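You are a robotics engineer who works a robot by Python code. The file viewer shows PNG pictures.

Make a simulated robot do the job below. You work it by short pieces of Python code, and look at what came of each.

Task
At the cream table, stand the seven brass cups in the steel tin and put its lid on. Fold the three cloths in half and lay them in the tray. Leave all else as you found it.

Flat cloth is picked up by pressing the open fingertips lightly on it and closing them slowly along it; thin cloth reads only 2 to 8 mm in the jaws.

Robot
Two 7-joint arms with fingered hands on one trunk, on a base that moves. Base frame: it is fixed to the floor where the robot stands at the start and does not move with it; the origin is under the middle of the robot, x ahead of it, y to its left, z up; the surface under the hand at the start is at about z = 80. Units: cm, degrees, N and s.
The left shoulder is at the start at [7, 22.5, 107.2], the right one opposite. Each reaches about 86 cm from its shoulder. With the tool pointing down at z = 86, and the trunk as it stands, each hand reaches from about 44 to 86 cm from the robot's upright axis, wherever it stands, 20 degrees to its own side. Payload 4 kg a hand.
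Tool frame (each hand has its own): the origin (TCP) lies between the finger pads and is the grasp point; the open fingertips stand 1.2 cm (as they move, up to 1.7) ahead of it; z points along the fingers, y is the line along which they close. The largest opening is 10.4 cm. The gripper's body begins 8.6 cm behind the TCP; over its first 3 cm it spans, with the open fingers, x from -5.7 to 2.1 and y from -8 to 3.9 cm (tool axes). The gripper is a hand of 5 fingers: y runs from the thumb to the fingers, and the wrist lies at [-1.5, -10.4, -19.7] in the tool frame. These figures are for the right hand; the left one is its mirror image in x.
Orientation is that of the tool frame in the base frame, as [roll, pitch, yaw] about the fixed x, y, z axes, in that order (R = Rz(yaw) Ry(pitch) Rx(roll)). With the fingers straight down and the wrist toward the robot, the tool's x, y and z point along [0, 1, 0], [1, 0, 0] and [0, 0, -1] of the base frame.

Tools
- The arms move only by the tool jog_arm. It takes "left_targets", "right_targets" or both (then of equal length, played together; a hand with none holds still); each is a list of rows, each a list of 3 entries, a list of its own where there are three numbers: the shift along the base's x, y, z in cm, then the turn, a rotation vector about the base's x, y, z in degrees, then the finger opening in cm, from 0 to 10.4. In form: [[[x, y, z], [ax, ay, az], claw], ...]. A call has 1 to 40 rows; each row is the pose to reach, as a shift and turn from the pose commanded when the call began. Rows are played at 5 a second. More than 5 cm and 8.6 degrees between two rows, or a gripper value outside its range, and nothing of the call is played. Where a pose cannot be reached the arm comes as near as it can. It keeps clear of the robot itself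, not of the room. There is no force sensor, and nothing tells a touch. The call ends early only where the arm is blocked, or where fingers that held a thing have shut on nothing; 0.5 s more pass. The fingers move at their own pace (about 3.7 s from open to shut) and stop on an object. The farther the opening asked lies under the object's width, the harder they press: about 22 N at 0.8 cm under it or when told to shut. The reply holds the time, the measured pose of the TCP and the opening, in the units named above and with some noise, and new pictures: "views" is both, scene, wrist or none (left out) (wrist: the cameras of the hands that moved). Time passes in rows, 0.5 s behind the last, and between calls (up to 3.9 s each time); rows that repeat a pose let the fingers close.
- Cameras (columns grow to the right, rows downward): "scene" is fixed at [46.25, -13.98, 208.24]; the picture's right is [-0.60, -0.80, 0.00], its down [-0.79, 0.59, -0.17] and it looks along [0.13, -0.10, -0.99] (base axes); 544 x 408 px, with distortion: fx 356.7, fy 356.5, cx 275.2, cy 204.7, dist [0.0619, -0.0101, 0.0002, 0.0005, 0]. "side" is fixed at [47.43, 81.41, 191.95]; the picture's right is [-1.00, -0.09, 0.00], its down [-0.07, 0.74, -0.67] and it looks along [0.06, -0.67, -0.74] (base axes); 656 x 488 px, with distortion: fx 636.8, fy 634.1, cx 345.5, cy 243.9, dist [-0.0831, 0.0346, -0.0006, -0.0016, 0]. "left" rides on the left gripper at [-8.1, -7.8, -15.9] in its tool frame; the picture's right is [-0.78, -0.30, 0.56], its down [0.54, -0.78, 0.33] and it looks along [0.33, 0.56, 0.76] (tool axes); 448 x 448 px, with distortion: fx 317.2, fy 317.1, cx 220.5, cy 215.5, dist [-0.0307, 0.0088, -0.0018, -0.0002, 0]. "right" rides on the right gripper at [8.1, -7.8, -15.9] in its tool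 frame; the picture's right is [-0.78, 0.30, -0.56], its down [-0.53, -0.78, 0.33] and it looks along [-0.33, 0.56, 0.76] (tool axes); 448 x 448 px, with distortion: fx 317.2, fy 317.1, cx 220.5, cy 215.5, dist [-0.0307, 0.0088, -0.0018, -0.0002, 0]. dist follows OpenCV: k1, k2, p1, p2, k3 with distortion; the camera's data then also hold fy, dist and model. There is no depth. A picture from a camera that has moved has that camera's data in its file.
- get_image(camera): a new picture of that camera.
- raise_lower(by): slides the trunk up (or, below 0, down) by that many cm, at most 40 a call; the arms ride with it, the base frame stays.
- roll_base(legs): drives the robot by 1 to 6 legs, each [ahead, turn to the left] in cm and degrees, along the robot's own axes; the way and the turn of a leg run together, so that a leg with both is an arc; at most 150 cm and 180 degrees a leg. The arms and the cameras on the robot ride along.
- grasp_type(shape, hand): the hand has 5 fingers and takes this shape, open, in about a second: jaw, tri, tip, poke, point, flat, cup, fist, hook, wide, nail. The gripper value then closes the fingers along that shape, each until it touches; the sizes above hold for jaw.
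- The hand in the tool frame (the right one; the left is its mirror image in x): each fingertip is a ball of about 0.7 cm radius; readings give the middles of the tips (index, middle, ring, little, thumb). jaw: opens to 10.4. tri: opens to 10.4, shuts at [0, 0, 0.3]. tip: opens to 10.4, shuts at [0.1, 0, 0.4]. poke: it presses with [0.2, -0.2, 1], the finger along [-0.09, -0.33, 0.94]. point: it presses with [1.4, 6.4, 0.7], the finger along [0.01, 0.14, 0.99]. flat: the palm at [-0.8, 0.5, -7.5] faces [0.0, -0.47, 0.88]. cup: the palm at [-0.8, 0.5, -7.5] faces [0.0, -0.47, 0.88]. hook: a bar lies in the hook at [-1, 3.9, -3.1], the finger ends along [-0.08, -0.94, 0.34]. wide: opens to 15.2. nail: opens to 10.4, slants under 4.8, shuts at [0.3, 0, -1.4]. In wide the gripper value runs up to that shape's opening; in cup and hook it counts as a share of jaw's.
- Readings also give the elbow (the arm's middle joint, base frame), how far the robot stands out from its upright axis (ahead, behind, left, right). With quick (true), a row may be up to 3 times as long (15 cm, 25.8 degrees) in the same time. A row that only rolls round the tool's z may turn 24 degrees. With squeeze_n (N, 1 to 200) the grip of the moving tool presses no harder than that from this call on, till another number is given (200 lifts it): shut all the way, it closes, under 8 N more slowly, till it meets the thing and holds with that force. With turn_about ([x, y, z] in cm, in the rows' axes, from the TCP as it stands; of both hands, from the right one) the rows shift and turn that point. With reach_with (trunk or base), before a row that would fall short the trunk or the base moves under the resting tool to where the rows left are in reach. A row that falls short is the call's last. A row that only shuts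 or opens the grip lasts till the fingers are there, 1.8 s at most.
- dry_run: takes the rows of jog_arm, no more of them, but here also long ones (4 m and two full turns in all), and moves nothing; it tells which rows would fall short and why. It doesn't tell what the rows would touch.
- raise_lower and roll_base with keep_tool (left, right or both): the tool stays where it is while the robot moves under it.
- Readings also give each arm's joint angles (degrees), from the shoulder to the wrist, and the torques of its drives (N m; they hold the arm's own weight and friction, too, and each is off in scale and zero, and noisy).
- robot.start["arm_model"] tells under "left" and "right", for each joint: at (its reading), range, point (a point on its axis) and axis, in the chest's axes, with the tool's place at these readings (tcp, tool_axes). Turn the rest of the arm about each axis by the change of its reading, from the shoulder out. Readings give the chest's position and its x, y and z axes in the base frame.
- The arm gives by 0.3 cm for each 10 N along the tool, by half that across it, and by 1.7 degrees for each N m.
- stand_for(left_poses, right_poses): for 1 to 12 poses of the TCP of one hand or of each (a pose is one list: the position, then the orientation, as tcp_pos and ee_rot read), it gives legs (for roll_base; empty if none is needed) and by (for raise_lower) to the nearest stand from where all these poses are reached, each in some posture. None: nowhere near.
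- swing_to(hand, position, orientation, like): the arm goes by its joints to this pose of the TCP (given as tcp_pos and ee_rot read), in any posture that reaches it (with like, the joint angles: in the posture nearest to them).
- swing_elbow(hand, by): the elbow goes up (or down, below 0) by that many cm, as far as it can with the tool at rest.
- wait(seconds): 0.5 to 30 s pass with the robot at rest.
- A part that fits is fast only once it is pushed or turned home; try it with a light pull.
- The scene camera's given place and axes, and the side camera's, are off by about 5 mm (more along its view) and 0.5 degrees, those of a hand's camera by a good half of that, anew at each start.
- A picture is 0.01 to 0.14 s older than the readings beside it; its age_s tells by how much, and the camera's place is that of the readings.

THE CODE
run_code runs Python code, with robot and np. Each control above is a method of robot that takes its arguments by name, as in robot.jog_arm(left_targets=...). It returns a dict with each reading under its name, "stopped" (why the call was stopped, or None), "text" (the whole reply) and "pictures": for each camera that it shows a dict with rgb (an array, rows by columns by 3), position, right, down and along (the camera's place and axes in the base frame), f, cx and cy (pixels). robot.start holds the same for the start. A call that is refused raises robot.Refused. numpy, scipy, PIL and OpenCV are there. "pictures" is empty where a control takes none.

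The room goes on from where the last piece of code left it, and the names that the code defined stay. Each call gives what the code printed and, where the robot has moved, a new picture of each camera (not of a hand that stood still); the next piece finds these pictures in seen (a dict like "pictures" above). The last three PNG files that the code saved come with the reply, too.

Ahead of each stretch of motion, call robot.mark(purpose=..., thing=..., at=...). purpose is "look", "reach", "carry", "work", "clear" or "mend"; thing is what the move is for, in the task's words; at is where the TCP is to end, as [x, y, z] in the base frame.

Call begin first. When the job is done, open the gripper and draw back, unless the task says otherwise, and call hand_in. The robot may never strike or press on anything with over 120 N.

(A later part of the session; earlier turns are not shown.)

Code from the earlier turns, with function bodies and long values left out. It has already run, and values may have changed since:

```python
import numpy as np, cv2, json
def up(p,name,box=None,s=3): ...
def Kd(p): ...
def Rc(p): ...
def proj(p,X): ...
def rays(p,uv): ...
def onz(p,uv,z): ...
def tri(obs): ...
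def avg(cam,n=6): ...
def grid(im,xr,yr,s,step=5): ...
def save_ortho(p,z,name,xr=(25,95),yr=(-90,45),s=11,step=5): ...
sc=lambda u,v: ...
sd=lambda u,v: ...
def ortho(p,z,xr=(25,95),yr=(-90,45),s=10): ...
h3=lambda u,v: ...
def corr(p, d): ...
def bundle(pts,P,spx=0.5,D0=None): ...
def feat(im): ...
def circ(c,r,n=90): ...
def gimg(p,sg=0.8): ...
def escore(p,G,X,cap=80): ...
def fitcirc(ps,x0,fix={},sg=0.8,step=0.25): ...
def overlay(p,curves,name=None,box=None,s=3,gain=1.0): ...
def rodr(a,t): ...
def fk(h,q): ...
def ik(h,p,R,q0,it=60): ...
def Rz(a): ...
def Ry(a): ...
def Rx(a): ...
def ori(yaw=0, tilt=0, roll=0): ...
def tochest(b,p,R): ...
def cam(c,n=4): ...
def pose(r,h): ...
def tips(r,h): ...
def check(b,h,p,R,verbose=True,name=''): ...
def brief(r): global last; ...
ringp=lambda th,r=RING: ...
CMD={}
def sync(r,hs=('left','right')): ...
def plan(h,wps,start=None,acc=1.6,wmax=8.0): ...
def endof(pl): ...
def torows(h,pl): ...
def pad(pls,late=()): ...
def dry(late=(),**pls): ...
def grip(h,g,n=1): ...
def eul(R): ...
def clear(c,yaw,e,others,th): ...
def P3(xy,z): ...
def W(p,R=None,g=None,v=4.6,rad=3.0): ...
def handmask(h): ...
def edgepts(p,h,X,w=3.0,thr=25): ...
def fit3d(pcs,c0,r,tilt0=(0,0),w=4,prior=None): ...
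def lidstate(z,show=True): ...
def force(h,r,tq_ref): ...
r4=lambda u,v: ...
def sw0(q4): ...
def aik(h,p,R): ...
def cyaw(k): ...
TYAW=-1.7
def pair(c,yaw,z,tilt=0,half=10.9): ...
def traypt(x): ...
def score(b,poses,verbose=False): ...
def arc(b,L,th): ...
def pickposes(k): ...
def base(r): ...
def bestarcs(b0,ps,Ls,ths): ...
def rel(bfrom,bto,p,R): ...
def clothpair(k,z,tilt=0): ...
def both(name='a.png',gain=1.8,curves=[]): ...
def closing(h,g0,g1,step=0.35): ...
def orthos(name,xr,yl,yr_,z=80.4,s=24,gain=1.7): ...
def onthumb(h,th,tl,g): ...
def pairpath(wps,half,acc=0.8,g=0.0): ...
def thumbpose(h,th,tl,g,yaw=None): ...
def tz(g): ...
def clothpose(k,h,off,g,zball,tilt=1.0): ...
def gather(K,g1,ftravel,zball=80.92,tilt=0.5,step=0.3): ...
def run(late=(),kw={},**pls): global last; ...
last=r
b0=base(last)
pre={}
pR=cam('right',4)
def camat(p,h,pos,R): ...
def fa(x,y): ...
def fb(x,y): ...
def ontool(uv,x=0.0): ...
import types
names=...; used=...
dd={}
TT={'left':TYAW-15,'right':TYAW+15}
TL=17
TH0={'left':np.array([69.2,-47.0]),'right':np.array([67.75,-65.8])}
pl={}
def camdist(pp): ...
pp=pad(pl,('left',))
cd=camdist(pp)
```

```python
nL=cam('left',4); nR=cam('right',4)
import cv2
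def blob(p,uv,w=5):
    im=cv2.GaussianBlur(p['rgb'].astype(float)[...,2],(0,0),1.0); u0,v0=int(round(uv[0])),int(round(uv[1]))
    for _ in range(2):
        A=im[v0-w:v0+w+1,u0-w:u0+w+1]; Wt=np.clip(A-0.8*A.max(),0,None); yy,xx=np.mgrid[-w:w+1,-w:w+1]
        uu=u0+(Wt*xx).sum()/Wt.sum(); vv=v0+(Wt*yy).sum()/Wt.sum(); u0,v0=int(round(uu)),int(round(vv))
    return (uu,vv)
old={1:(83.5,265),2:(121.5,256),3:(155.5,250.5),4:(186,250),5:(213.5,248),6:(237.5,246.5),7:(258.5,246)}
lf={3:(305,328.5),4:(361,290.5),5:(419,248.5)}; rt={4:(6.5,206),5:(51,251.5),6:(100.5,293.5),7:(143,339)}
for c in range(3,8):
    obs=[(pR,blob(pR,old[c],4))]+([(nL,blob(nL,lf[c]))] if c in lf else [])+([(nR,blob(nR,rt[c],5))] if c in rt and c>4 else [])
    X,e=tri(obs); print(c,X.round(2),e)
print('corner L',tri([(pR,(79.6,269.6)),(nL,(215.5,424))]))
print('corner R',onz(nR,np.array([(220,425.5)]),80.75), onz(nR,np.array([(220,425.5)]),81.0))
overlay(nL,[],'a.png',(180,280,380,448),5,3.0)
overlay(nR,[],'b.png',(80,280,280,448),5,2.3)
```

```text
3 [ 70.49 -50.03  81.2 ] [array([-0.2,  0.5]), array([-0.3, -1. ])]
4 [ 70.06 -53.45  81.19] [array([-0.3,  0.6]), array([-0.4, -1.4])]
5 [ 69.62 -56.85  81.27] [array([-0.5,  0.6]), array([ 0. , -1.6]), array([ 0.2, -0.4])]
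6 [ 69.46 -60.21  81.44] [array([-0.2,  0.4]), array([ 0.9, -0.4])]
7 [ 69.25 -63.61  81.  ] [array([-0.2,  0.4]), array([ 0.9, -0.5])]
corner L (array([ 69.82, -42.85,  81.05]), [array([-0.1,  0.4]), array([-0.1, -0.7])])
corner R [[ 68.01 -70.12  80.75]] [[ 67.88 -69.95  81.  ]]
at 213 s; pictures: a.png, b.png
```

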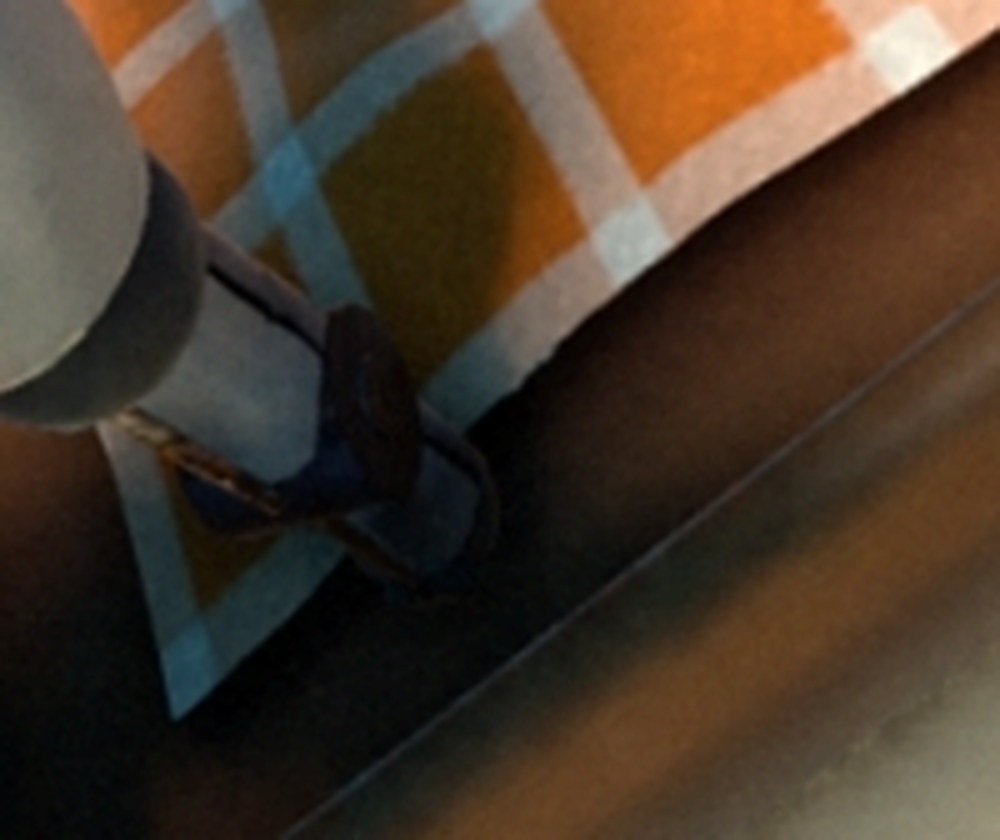

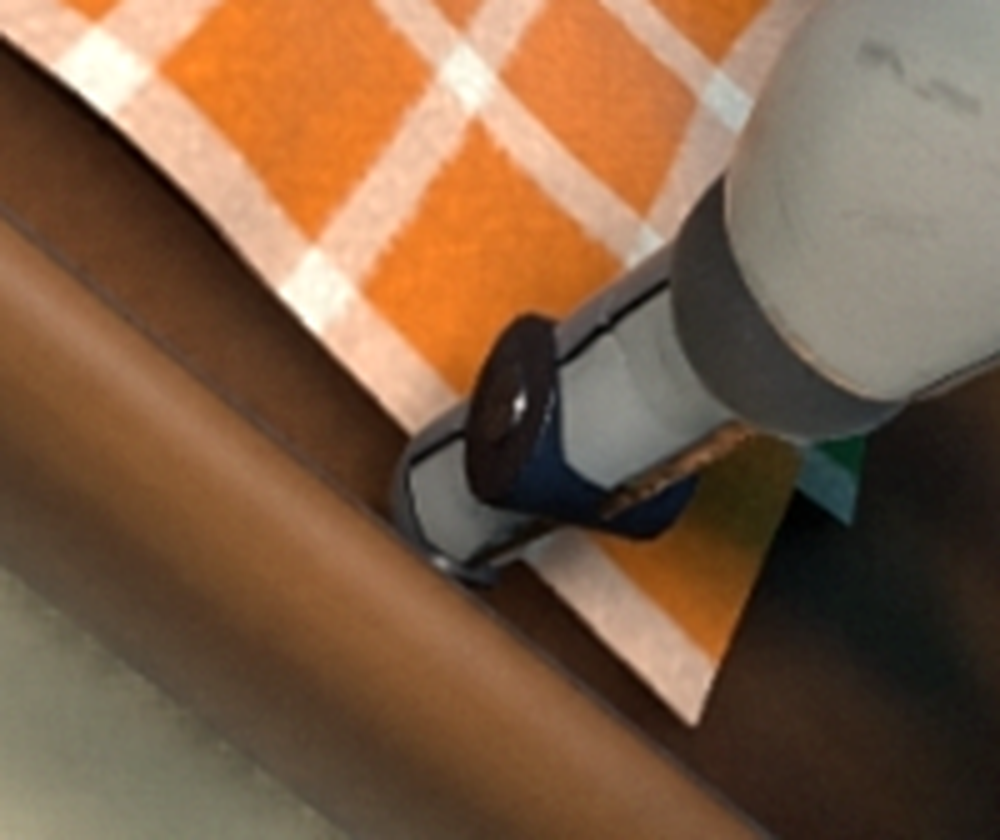

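```python
def thumbs(seq):
    """seq: dict h-> list of ball centre points"""
    return {h:[thumbpose(h,q,TL,10.4,TT[h]) for q in seq[h]] for h in seq}
pl=thumbs({h:[P3(TH0[h]+[0.1,0],z) for z in (81.7,81.4,81.2,81.1)] for h in CMD})
r=run(**pl)
for h in CMD: print(h,tips(r,h)[[0,1,4]].round(2).tolist(), (tips(r,h)[4]-pose(r,h)[0])@pose(r,h)[1])
```

```text
t 214.2 rows 4 left at [ 74.66 -48.59  83.16] err [0.03 0.01 0.07] [-0.07  0.12 -0.  ] gap 10.09 q [  77.   24. -109.  101.   18.  -82.  110.] elb [69.1, -15.3, 110.7]
t 214.2 rows 4 right at [ 73.28 -64.52  83.22] err [0.02 0.   0.13] [-0.02  0.1  -0.1 ] gap 9.83 q [ 71.  35. -95.  82.  59. -20.  20.] elb [30.0, -77.9, 108.8]
left [[79.66, -51.09, 84.54], [80.41, -49.49, 84.47], [69.29, -47.03, 81.21]] [-0.05 -5.92  0.24]
right [[78.63, -62.37, 84.67], [79.0, -64.04, 84.62], [67.73, -65.84, 81.28]] [-0.02 -6.02  0.2 ]
at 214 s; pictures: scene, right, left, side
```

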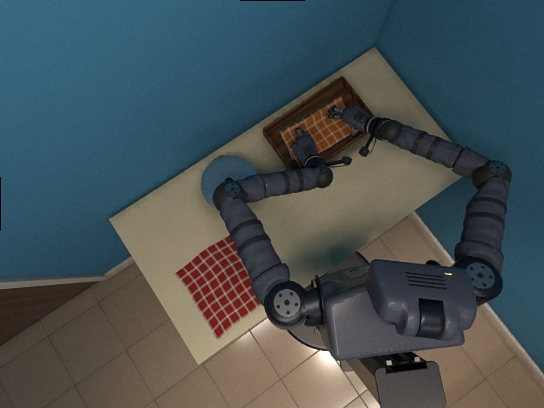

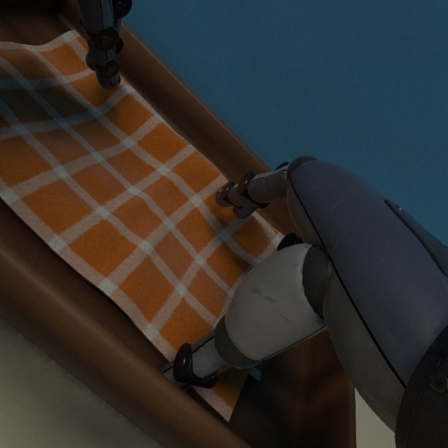

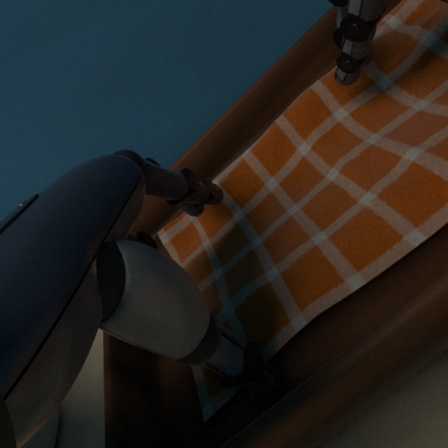

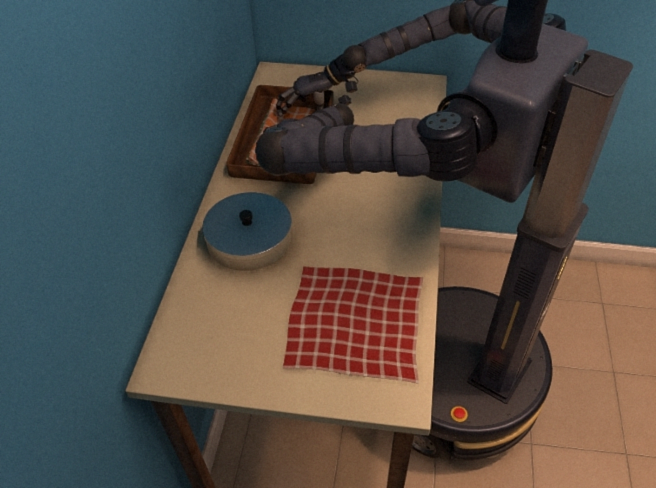

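```python
ZT={'left':81.43,'right':81.48}; DX={'left':2.2,'right':1.8}; uf=Rz(TYAW)[:2,0]
pl=thumbs({h:[P3(TH0[h]+[0.1,0]+uf*DX[h]*a,ZT[h]) for a in np.linspace(0.06,1,7)] for h in CMD})
r=run(**pl)
for h in CMD: print(h,tips(r,h)[[0,1,4]].round(2).tolist())
both('a.png',2.0)
orthos('b.png',(64,88),(-60,-38),(-76,-54),z=81.1,s=28,gain=2.2)
```

```text
t 216.1 rows 7 left at [ 76.81 -48.65  83.44] err [-0.01  0.01  0.02] [-0.07  0.12 -0.  ] gap 10.09 q [  78.   25. -110.   99.   19.  -78.  109.] elb [69.3, -15.0, 111.4]
t 216.1 rows 7 right at [ 75.03 -64.54  83.48] err [-0.03  0.03  0.01] [-0.   0.  -0.1] gap 9.78 q [ 74.  32. -98.  77.  64. -18.  18.] elb [31.8, -77.2, 109.8]
left [[81.81, -51.15, 84.82], [82.56, -49.55, 84.75], [71.44, -47.09, 81.49]]
right [[80.37, -62.39, 84.94], [80.75, -64.06, 84.89], [69.46, -65.87, 81.67]]
at 217 s; pictures: scene, right, left, side, a.png, b.png
```

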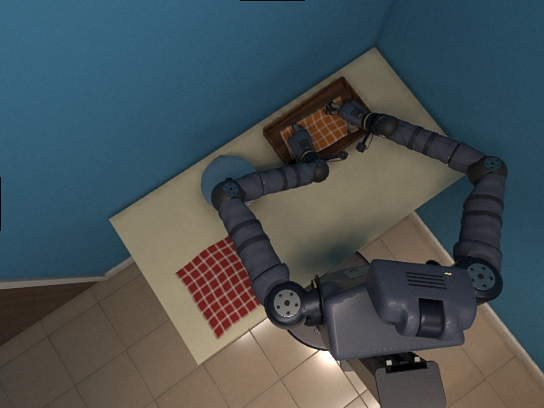

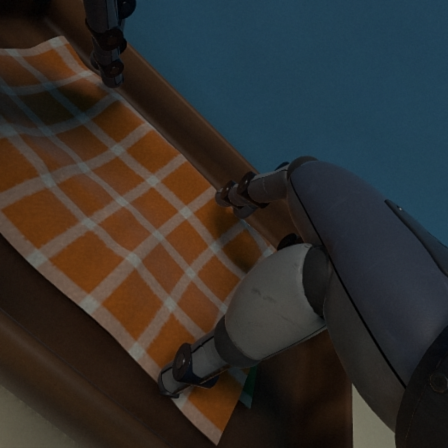

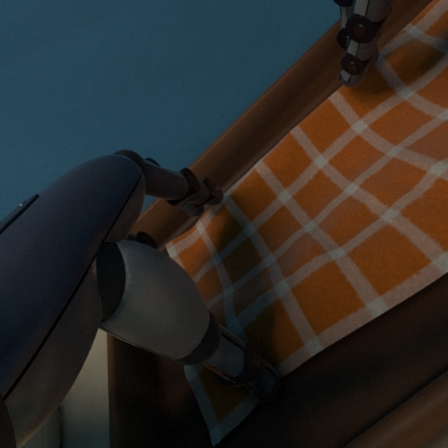

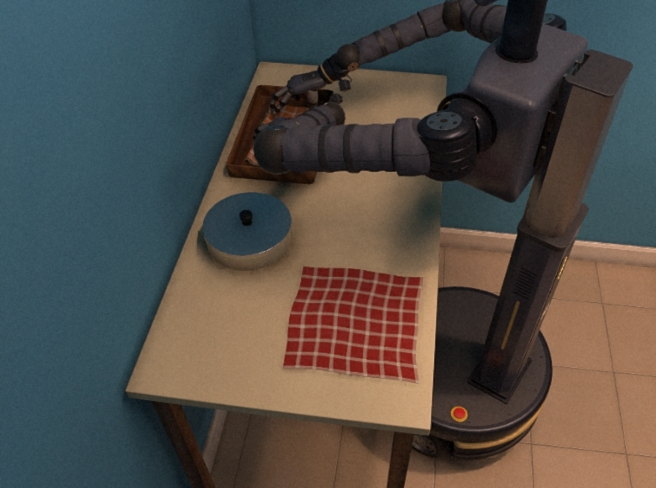

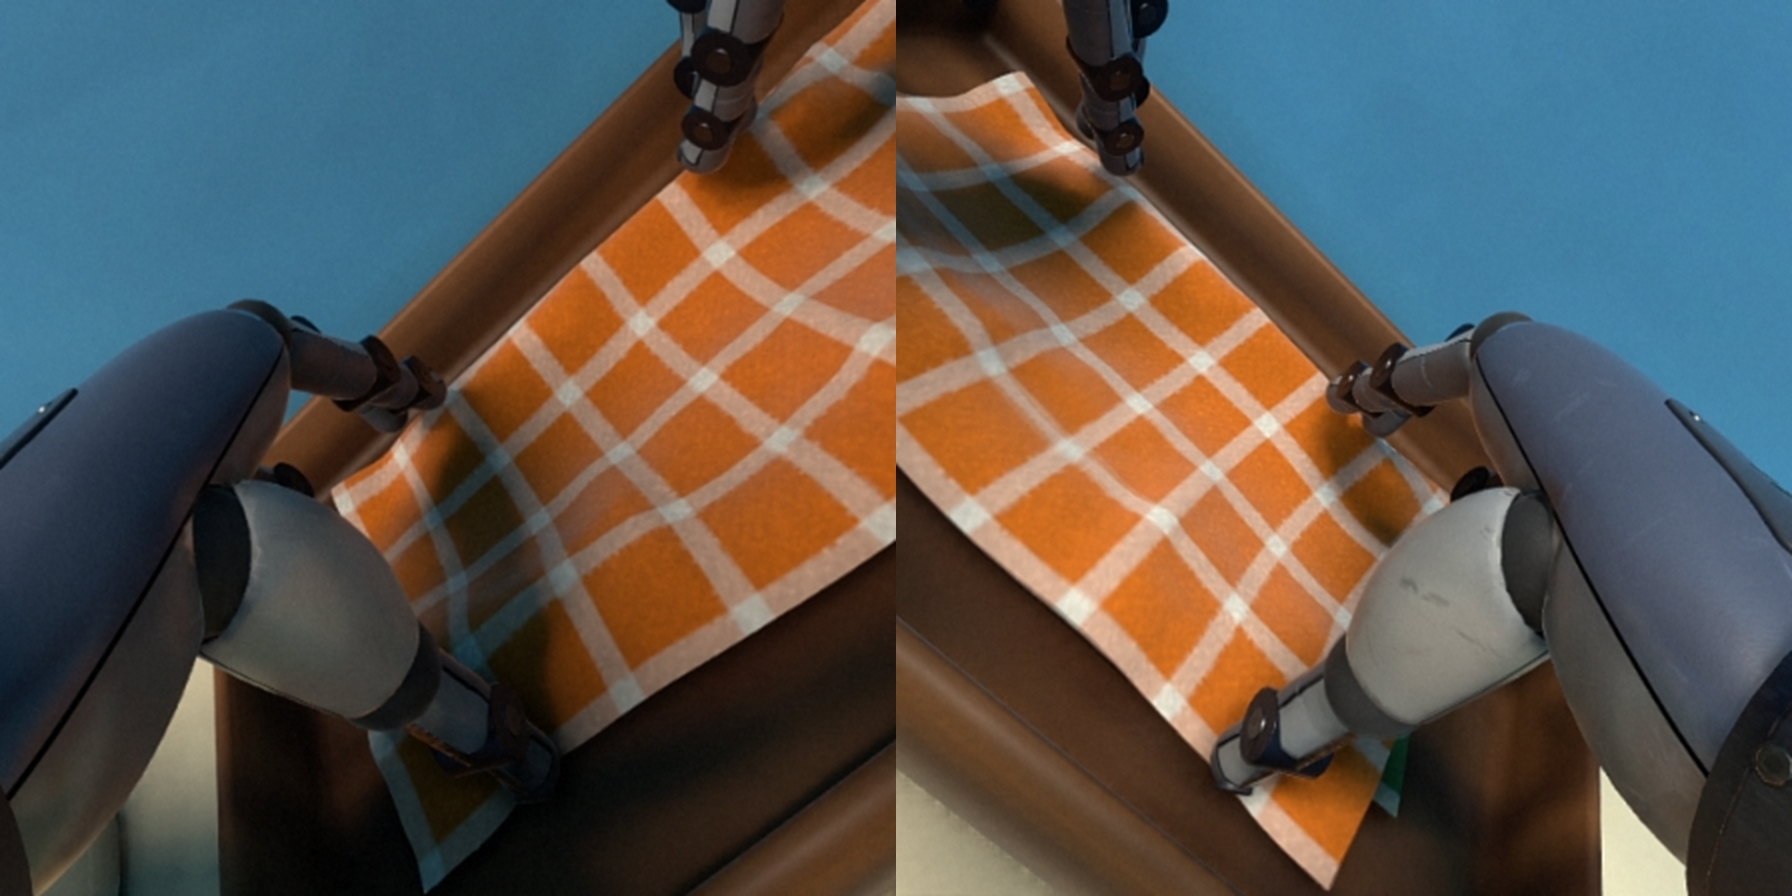

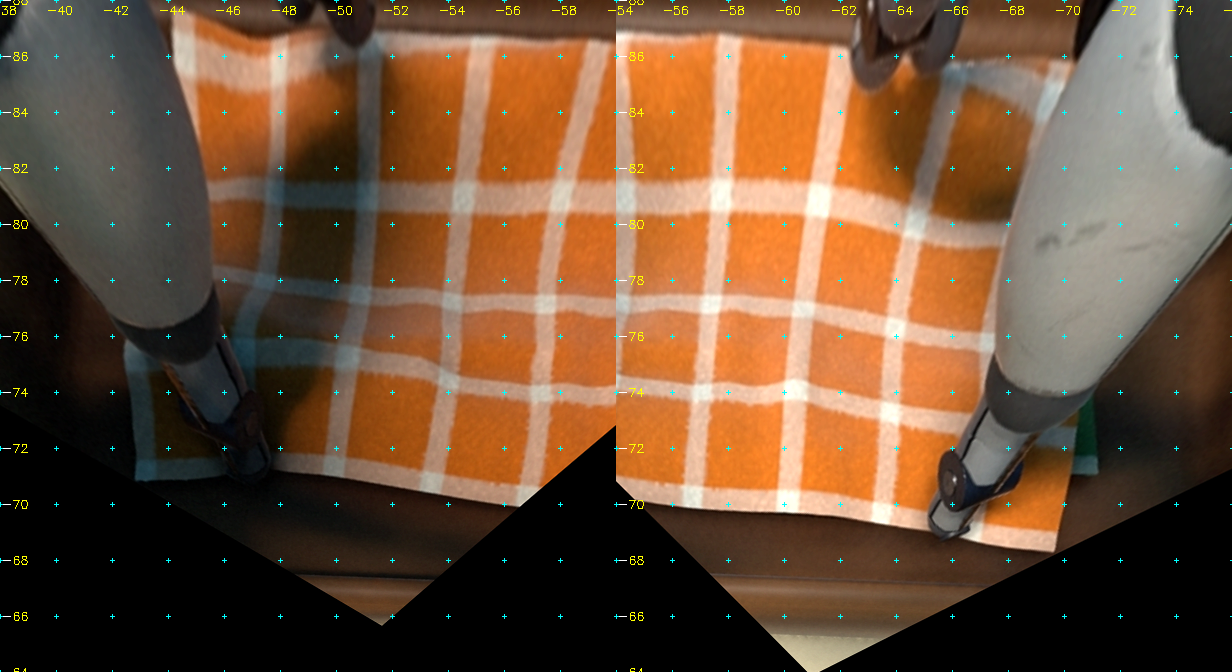

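```python
ZT={'left':81.47,'right':81.55}; D2={'left':1.3,'right':1.3}
pl=thumbs({h:[P3(TH0[h]+[0.1,0]+uf*(DX[h]+D2[h]*a),ZT[h]) for a in np.linspace(0.2,1,5)] for h in CMD})
r=run(**pl)
for h in CMD: print(h,tips(r,h)[[0,1,4]].round(2).tolist())
both('a.png',2.0)
orthos('b.png',(64,88),(-60,-38),(-76,-54),z=81.1,s=28,gain=2.2)
```

```text
t 218.2 rows 5 left at [ 78.09 -48.69  83.48] err [-0.03  0.01  0.02] [-0.07  0.12 -0.1 ] gap 10.07 q [  78.   25. -109.   97.   20.  -76.  108.] elb [69.4, -14.7, 111.5]
t 218.2 rows 5 right at [ 76.31 -64.59  83.52] err [-0.05  0.02 -0.02] [-0.02  0.1  -0.1 ] gap 10.3 q [  75.   29. -100.   74.   69.  -17.   15.] elb [33.0, -76.6, 110.1]
left [[83.08, -51.2, 84.86], [83.84, -49.6, 84.79], [72.63, -47.02, 81.61]]
right [[81.66, -62.44, 84.97], [82.03, -64.11, 84.92], [70.73, -65.92, 81.72]]
at 218 s; pictures: scene, right, left, side, a.png, b.png
```

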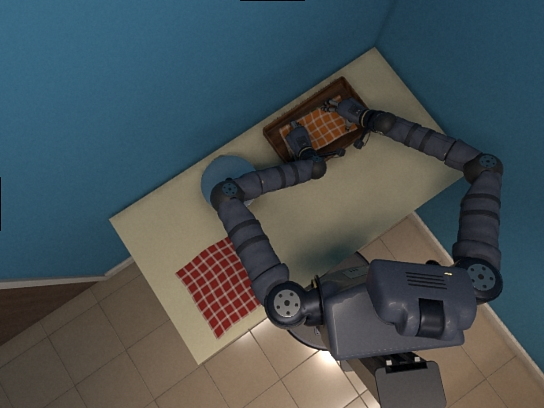

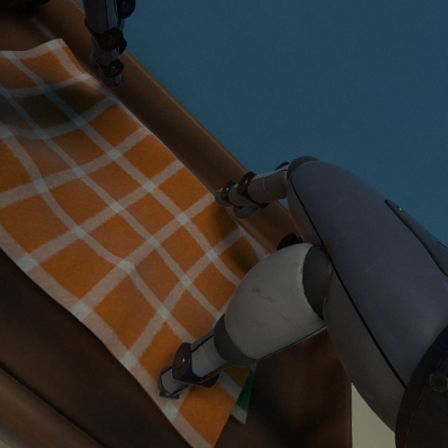

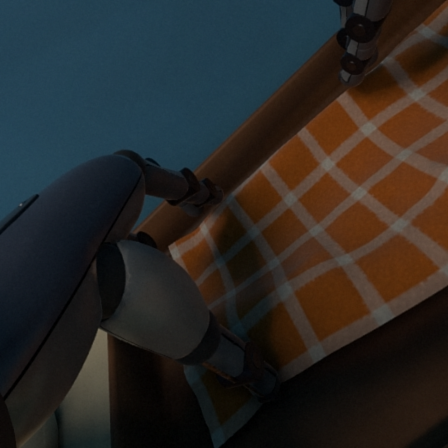

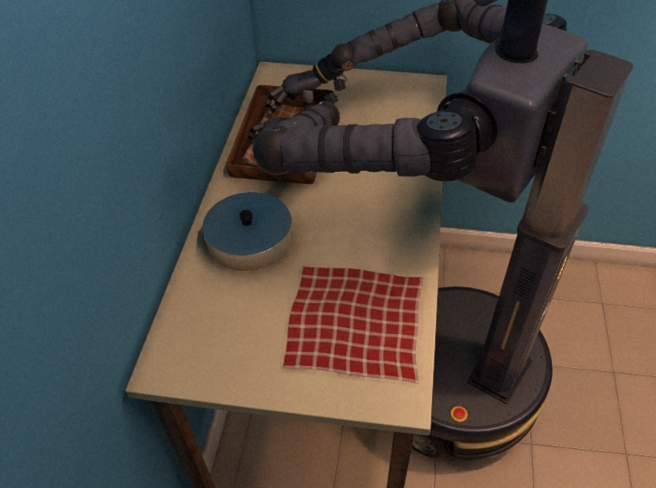

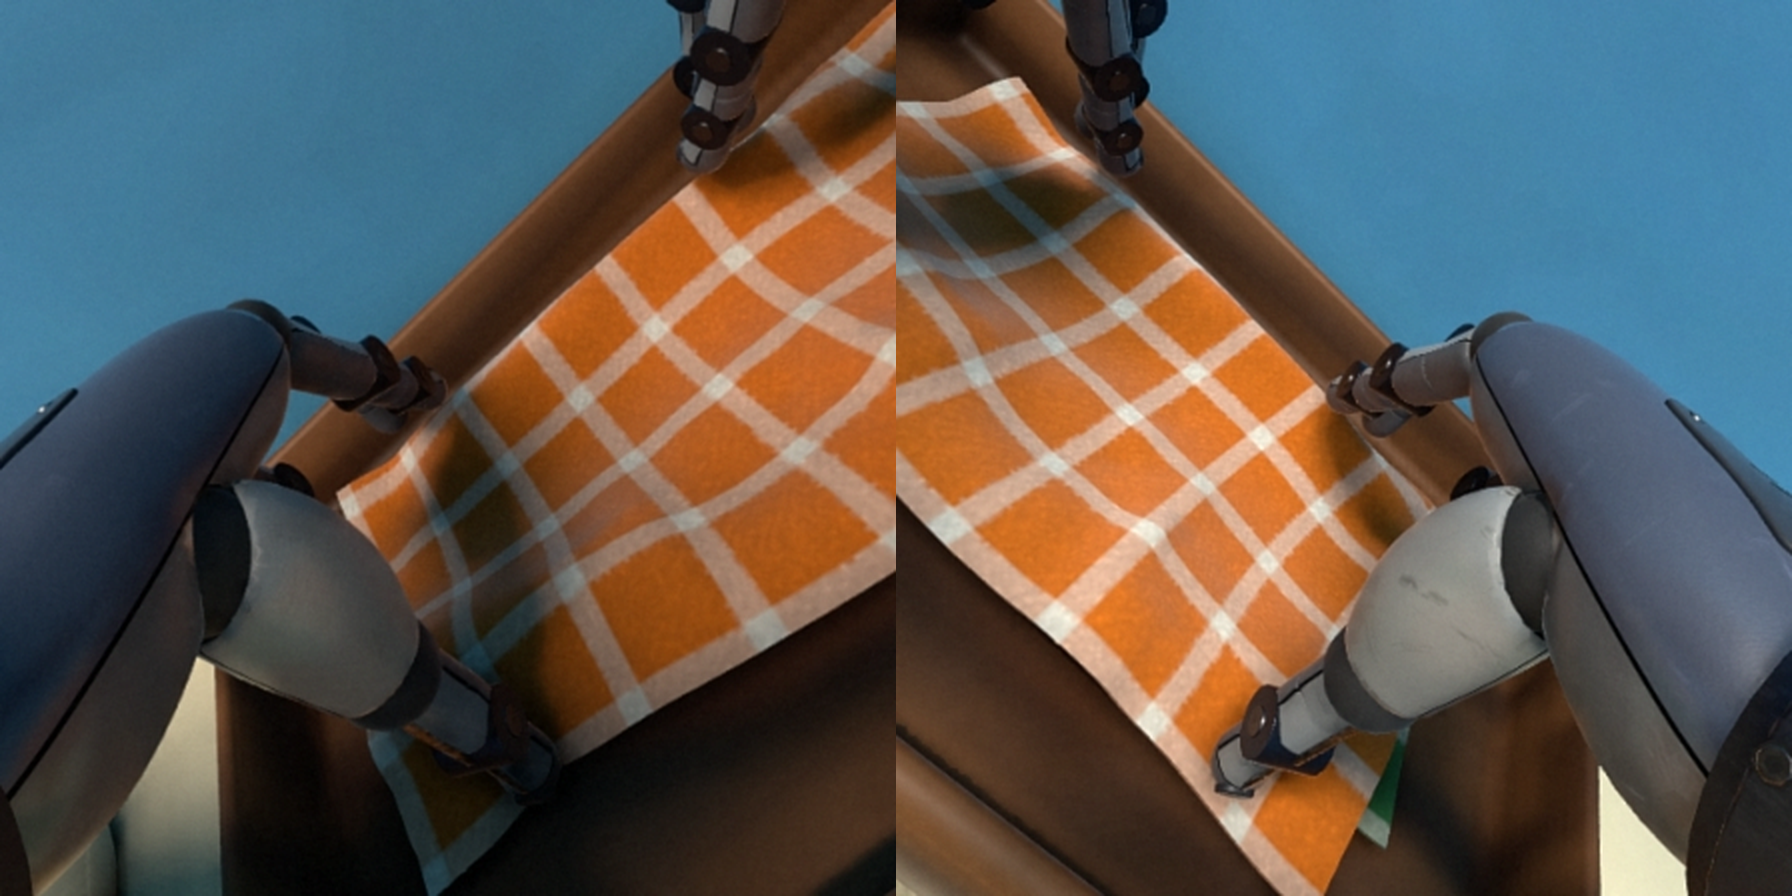

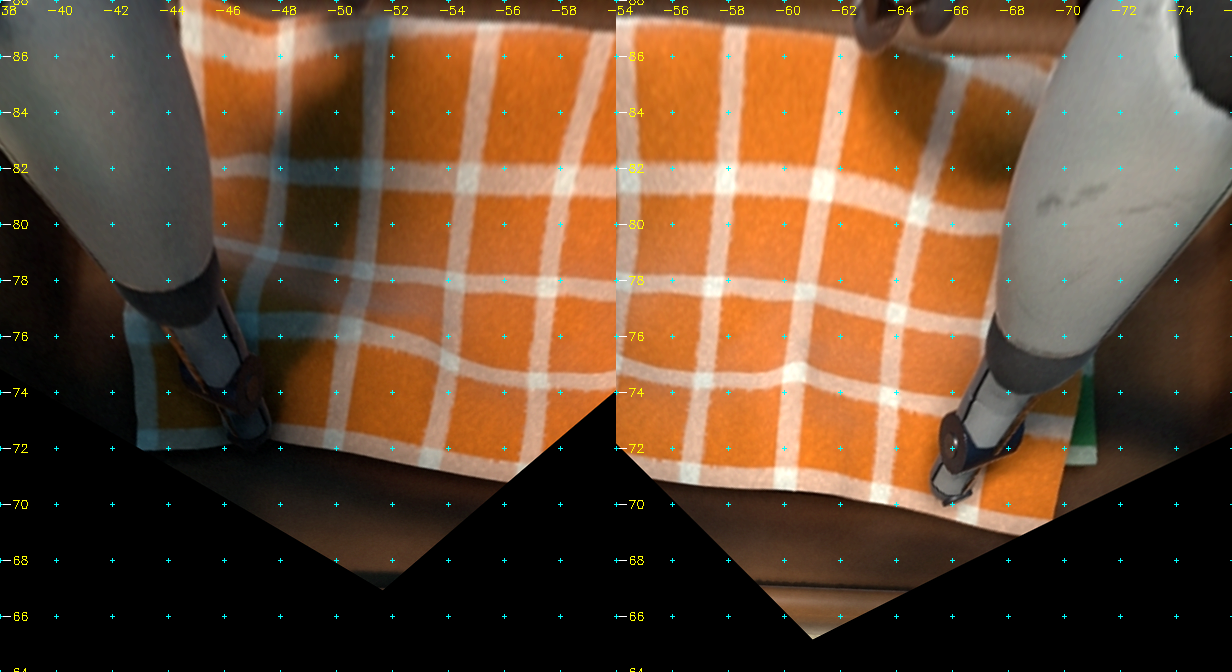

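```python
pl={}
for h in CMD:
    pl[h]=plan(h,[W(CMD[h]['p']+[0,0,7.0],CMD[h]['R'],10.4,v=1.5,rad=2.0),W(pre[h][0]+[0,0,1],pre[h][1],10.4,v=3.0)],acc=0.8)
pp=pad(pl,()); cd=camdist(pp); print(cd,[len(v) for v in pl.values()])
if min(cd)>=6.0:
    robot.mark(purpose='clear',thing='orange cloth',at=list(pl['right'][-1][0]))
    r=run(**pl)
    pL=cam('left',4);pR=cam('right',4)
    overlay(pR,[],'a.png',(40,90,160,290),5,2.0)
    overlay(pL,[],'b.png',(280,100,448,220),6,2.2)
    save_ortho(pR,81.3,'c.png',(62,90),(-78,-38),24,2)
```

```text
[6.7, 6.7, 6.7, 6.7, 7.1, 8.0, 9.0, 10.0, 11.0, 12.1, 12.6, 12.4, 11.3, 9.6, 8.4, 7.6, 7.2] [13, 17]
t 222.1 rows 17 left at [ 81.26 -31.43  93.51] err [ 0.05 -0.04  0.01] [-0.16 -0.27  0.12] gap 10.1 q [ 101.   64. -113.  110.   67.  -43.   38.] elb [65.5, 6.3, 120.6]
t 222.1 rows 17 right at [ 65.92 -47.03  93.45] err [-0.01  0.07 -0.05] [0.13 0.15 0.02] gap 9.63 q [  77.    9.  -86.  104.   40. -102.   98.] elb [41.6, -68.5, 110.8]
at 223 s; pictures: scene, right, left, side, a.png, b.png, c.png
```

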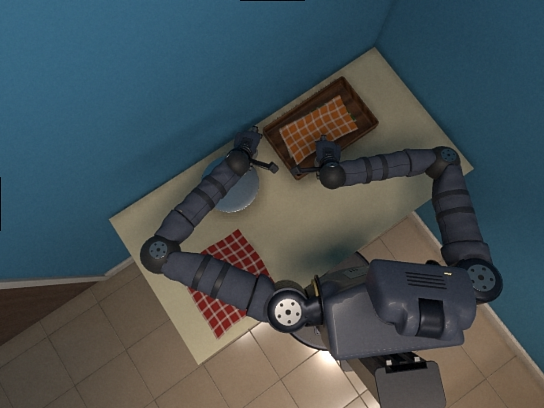

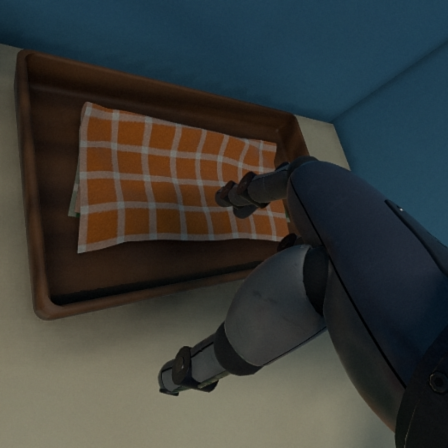

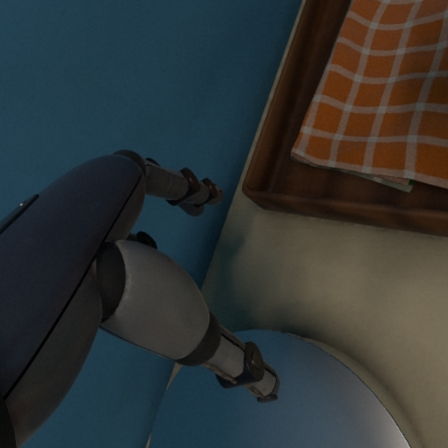

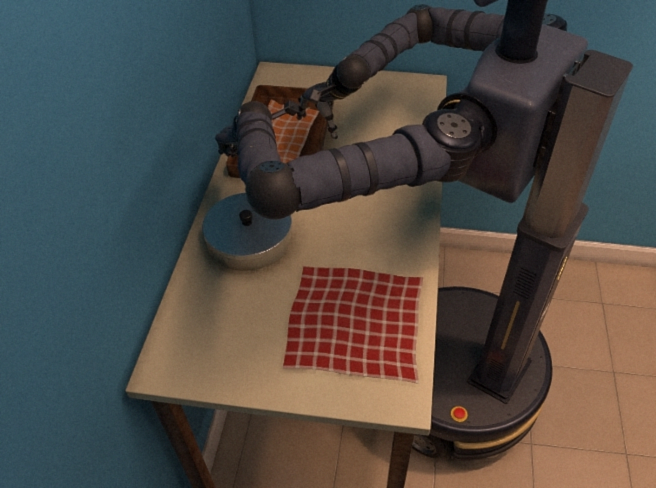

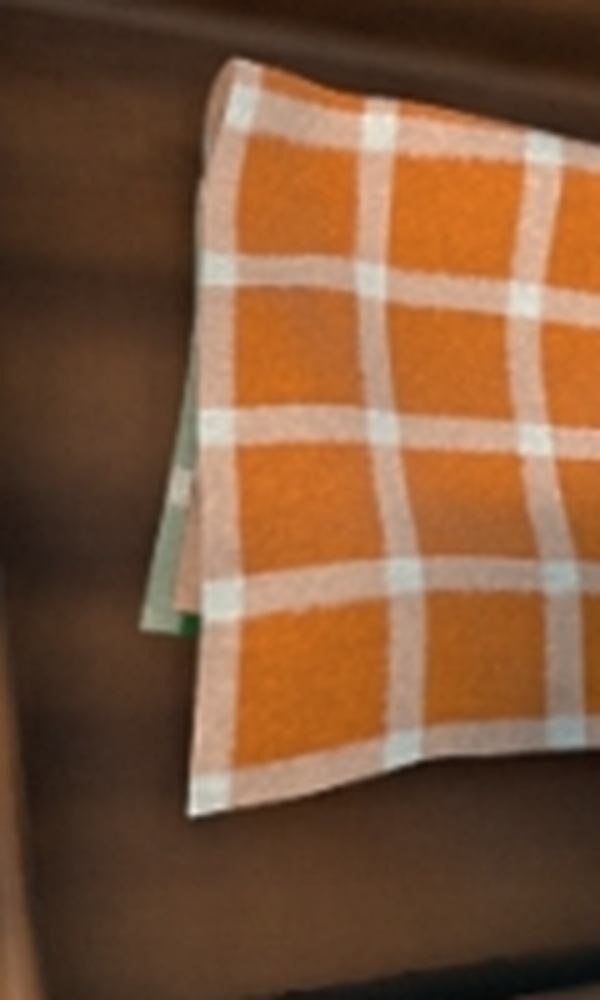

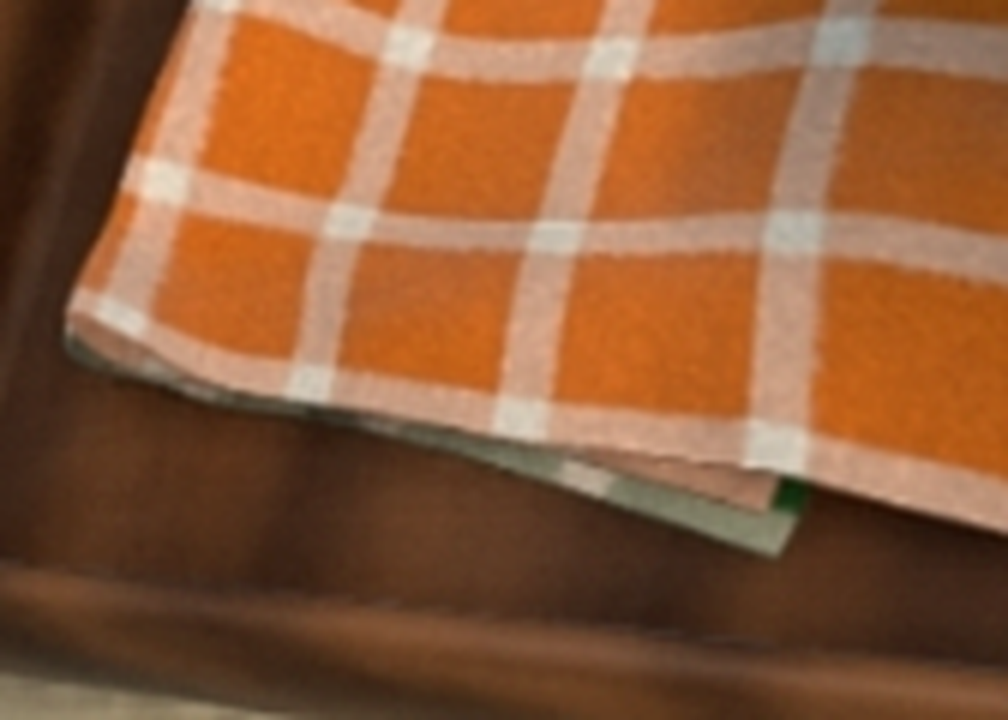

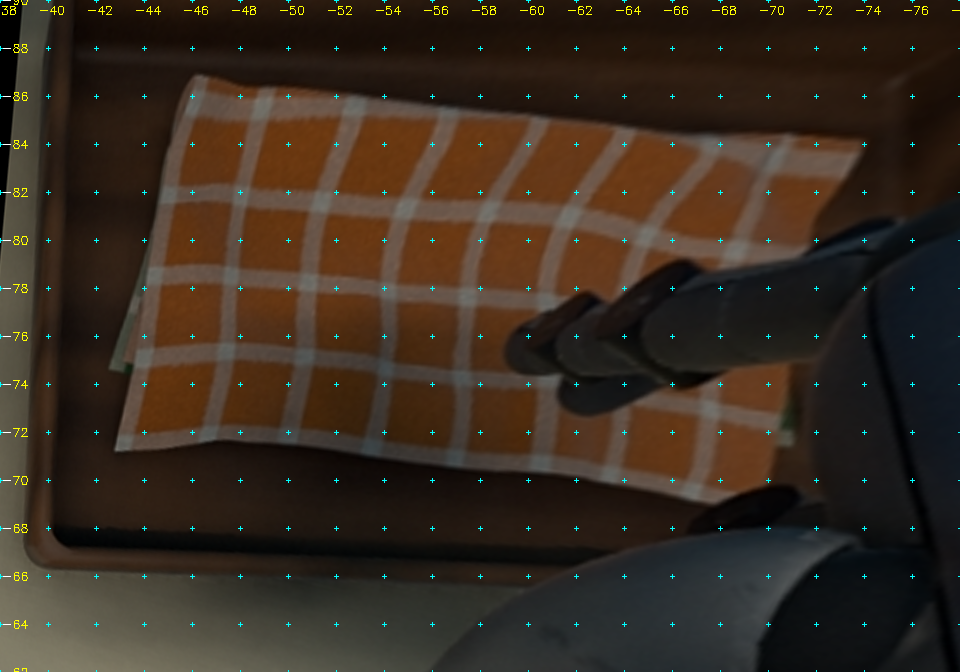

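```python
print('corners',onz(pR,np.array([fa(188,815)]),81.0).round(2),tri([(pR,fa(176,608)),(pL,fb(770,511))])[0].round(2))
for n,a_,b_ in [('s2,1',(222,600),(778,447)),('s3,1',(218,427),(522,418)),('s4,1',(218,270),(312,385)),('s5,1',(240,107),(120,320)),('s2,2',(405,575),(795,232)),('s3,2',(382,427),(555,238)),('s4,2',(371,281),(350,222)),('s5,2',(380,130),(163,183)),('s2,3',(561,577),(842,40)),('s3,3',(535,440),(612,57)),('s4,3',(525,300),(408,47))]:
    X,e=tri([(pR,blob(pR,fa(*a_),3)),(pL,blob(pL,fb(*b_),3))]); print(n,X.round(2))
print('edge',onz(pR,np.array([fa(188,815),fa(300,795),fa(420,762),fa(560,750)]),81.0).round(2).tolist())
YW=-9
for g,tl in [(3,12),(0.5,12),(8,8)]:
    ps=[{'right':thumbpose('right',(x,-46.2,81.3),tl,g,YW)[:2]} for x in (70.5,73)]
    print(g,tl,round(score(b0,ps,True)))
A=thumbpose('right',(70.6,-46.2,81.3),12,3,YW); print('cam',A[0]+A[1]@[8.1,-7.8,-15.9],'left cam',pL['position'],'left tips',tips(last,'left').round(1).tolist())
```

```text
corners [[ 71.27 -42.86  81.  ]] [ 74.92 -43.15  81.15]
s2,1 [ 74.78 -43.74  81.95]
s3,1 [ 78.28 -44.27  81.71]
s4,1 [ 81.7  -44.93  81.54]
s5,1 [ 84.69 -45.59  82.62]
s2,2 [ 75.14 -47.16  81.81]
s3,2 [ 78.48 -47.59  81.29]
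s4,2 [ 81.75 -47.97  81.4 ]
s5,2 [ 84.84 -48.46  82.17]
s2,3 [ 75.01 -50.49  81.58]
s3,3 [ 78.22 -50.85  81.23]
s4,3 [ 81.41 -51.23  81.52]
edge [[71.27, -42.86, 81.0], [71.35, -44.79, 81.0], [71.66, -47.09, 81.0], [71.53, -49.96, 81.0]]
    right 36 [ 62.  13. -91.  92.  16. -64.  74.] 47
    right 33 [ 63.  10. -90.  86.  17. -62.  72.] 50
3 12 33
    right 37 [ 62.  14. -92.  95.  15. -66.  75.] 46
    right 34 [ 62.  11. -90.  89.  16. -63.  73.] 49
0.5 12 34
    right 32 [ 65.   9. -89.  84.  24. -62.  68.] 50
    right 29 [ 67.   6. -91.  77.  27. -58.  68.] 52
8 8 29
cam [ 63.13 -36.82  95.96] left cam [ 70.21 -30.57 108.67] left tips [[84.3, -36.3, 93.4], [85.7, -35.4, 93.2], [82.6, -29.2, 99.0], [83.4, -28.4, 99.7], [77.3, -26.9, 93.2]]
at 223 s; pictures: none, as the robot has not moved
```

```python
uw=Rz(YW)[:2,0]; T0=np.array([70.5,-45.7])
def tpose(s,g,zt,zf): return thumbpose('right',P3(T0+uw*s,zt),np.degrees(np.arcsin((zf-zt+0.06)/(g+1.4))),g,YW)
A=tpose(0,6.6,86.5,87.2); B=tpose(0,6.6,81.27,81.95)
pl=plan('right',[W(A[0],A[1],6.6,v=2.2,rad=2.0),W(B[0],B[1],6.6,v=0.9)],acc=0.8)
pl=pl+[tpose(0.3*i,6.6-0.3*i,81.27,81.95) for i in range(1,8)]
print(len(pl),dry(right=pl)['text'][:30])
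robot.mark(purpose='mend',thing='orange cloth',at=list(pl[-1][0]))
try: r=run(right=pl)
except RuntimeError: r=last
print(tips(r,'right')[[0,1,4]].round(2).tolist())
pL2,pR2=both('a.png',2.0)
overlay(pR2,[],'b.png',(60,170,320,430),4,2.4)
```

```text
dry: every row is in reach
right fingertips at the last pose, as now bent (base frame): [[81.3, -46.5, 82.4], [81.1, -48.2, 82.3], [73.7, -48.7, 87.3], [73.3, -49.9, 88.0], [69.7, -45.6, 81.1]]
21 every row is in reach
right fi
t 229.9 rows 21 right at [ 75.44 -46.48  81.93] err [0.01 0.   0.01] [0.33 0.16 0.  ] gap 3.42 q [ 70.   8. -96.  82.  28. -60.  73.] elb [40.8, -67.3, 106.6]
[[77.81, -45.99, 81.84], [77.67, -47.72, 81.9], [73.91, -46.06, 81.61]]
at 230 s; pictures: scene, right, side, a.png, b.png
```

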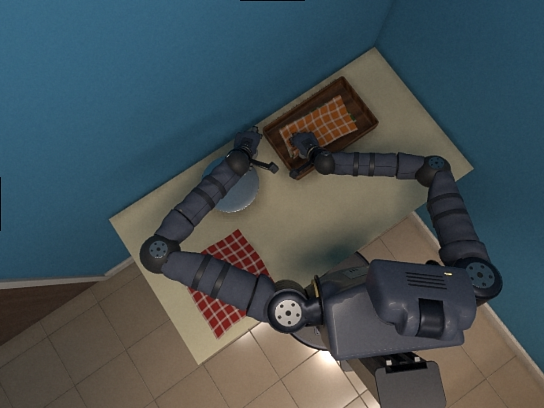

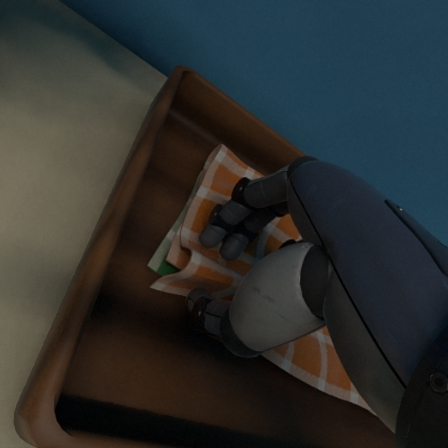

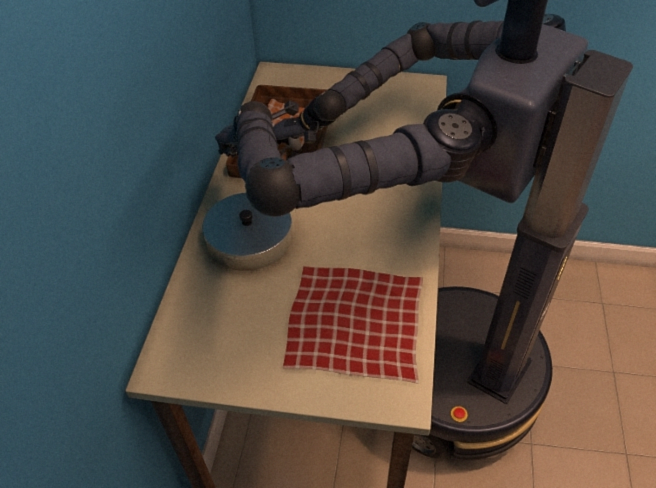

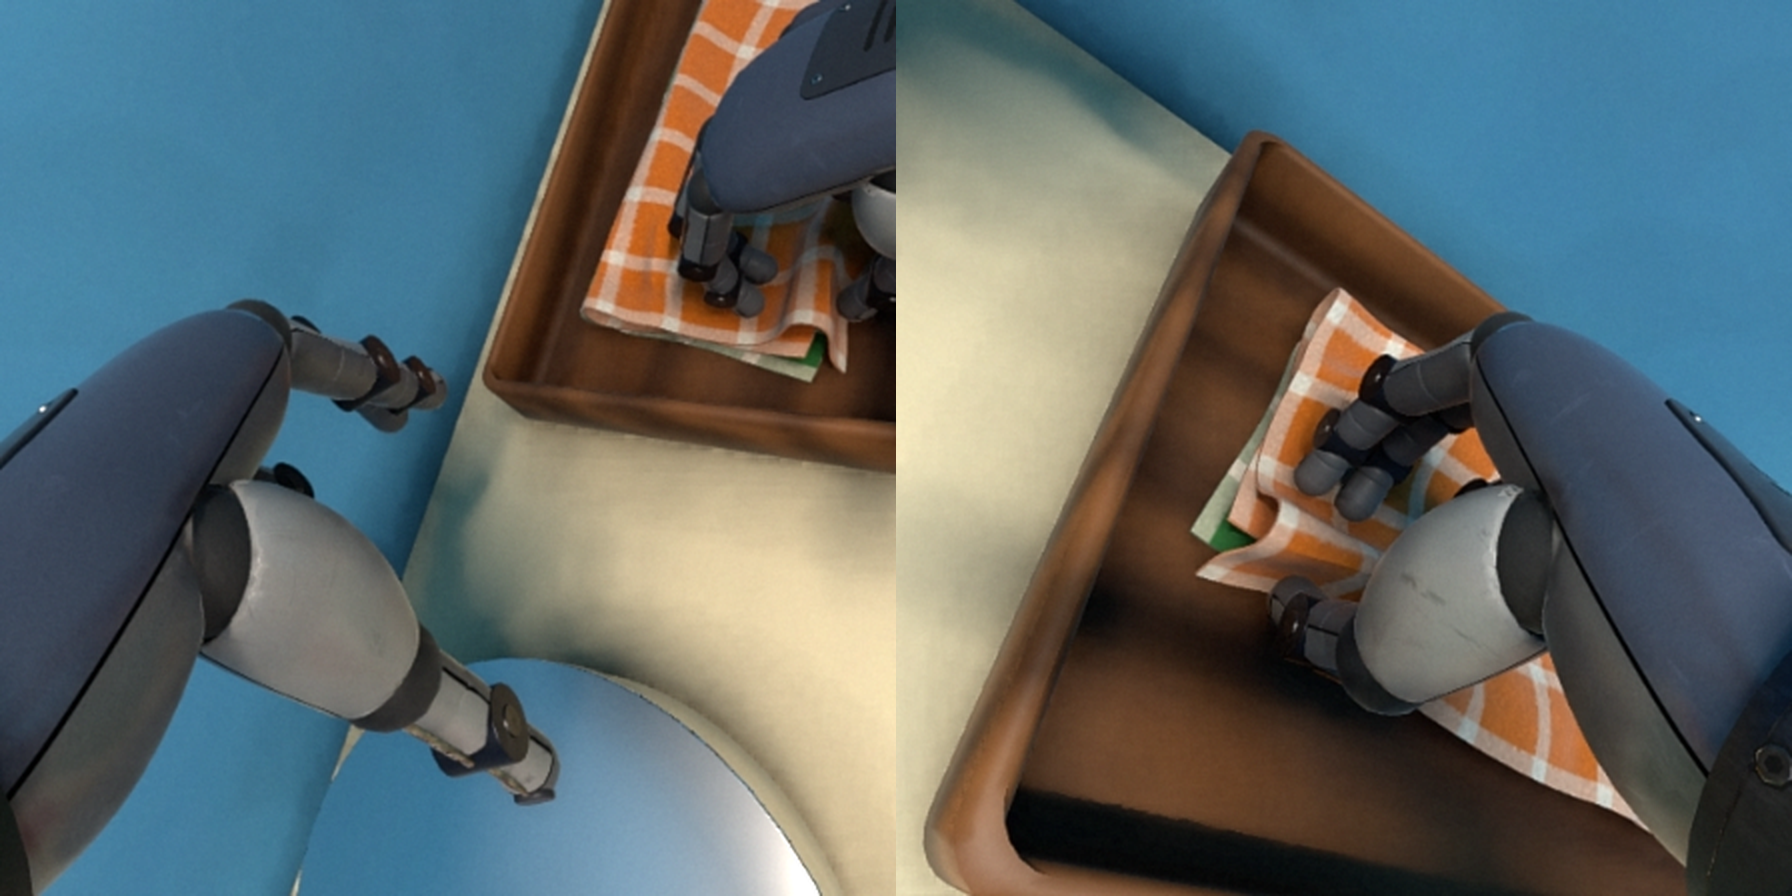

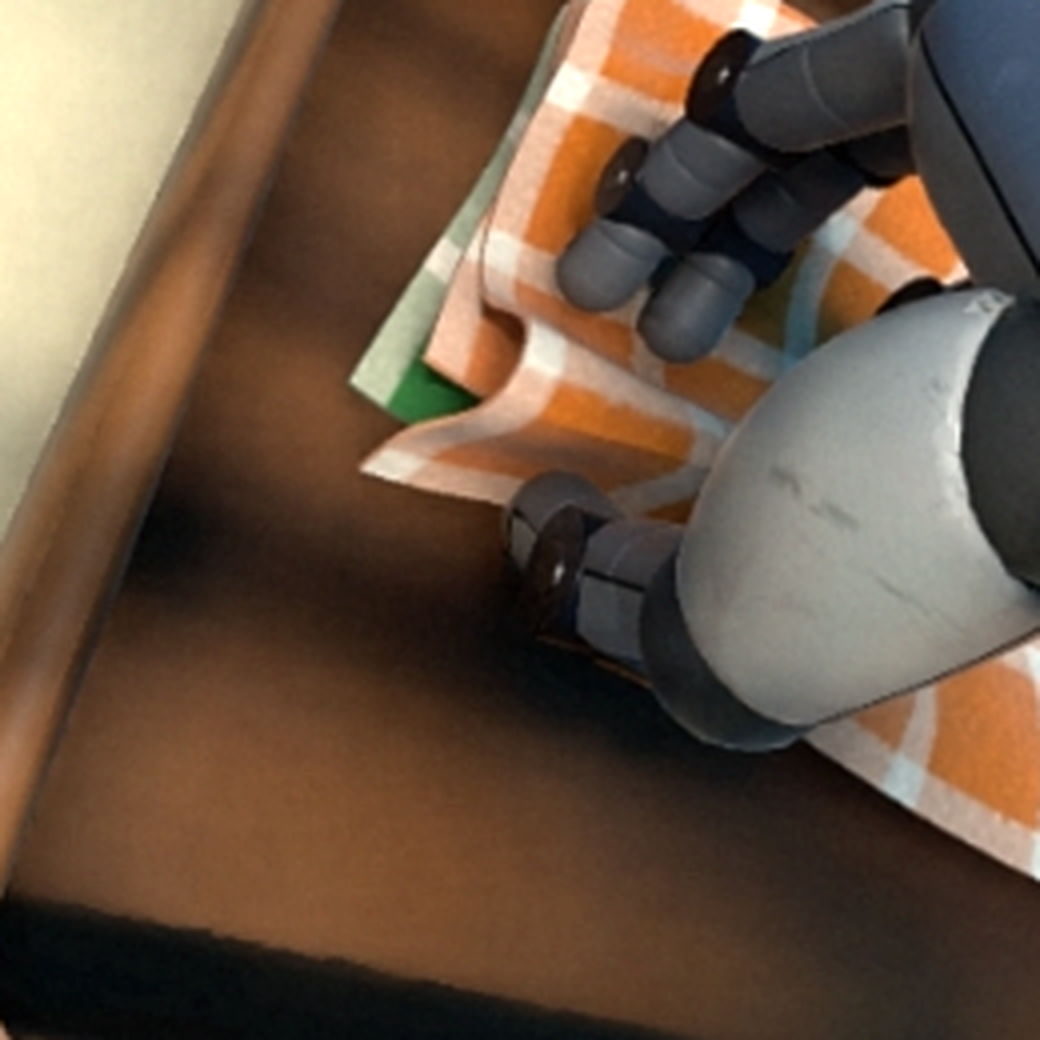

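```python
pA=CMD['right']['p'].copy(); RA=CMD['right']['R'].copy()
pB=P3(pA[:2]-uw*0.35,82.2)
pl=[(pA+(pB-pA)*a_,RA,max(0.0,3.5*(1-a_))) for a_ in np.linspace(0.1,1,10)]+[(pB+[0,0,0.03],RA,0.0)]
try: r=run(right=pl,kw=dict(squeeze_n=15))
except RuntimeError: r=last
print(tips(r,'right')[[0,1,4]].round(2).tolist())
pL2,pR2=both('a.png',2.0)
overlay(pR2,[],'b.png',(100,190,300,390),5,2.4)
overlay(pL2,[],'c.png',(328,90,448,210),7,2.4)
```

```text
t 232.7 rows 11 right at [ 75.12 -46.39  82.24] err [0.04 0.04 0.01] [0.21 0.07 0.  ] gap 0.85 q [ 70.   8. -96.  84.  28. -60.  73.] elb [40.7, -67.5, 106.7]
[[76.37, -45.81, 82.08], [75.97, -47.44, 82.08], [74.51, -46.13, 82.04]]
at 233 s; pictures: scene, right, side, a.png, b.png, c.png
```

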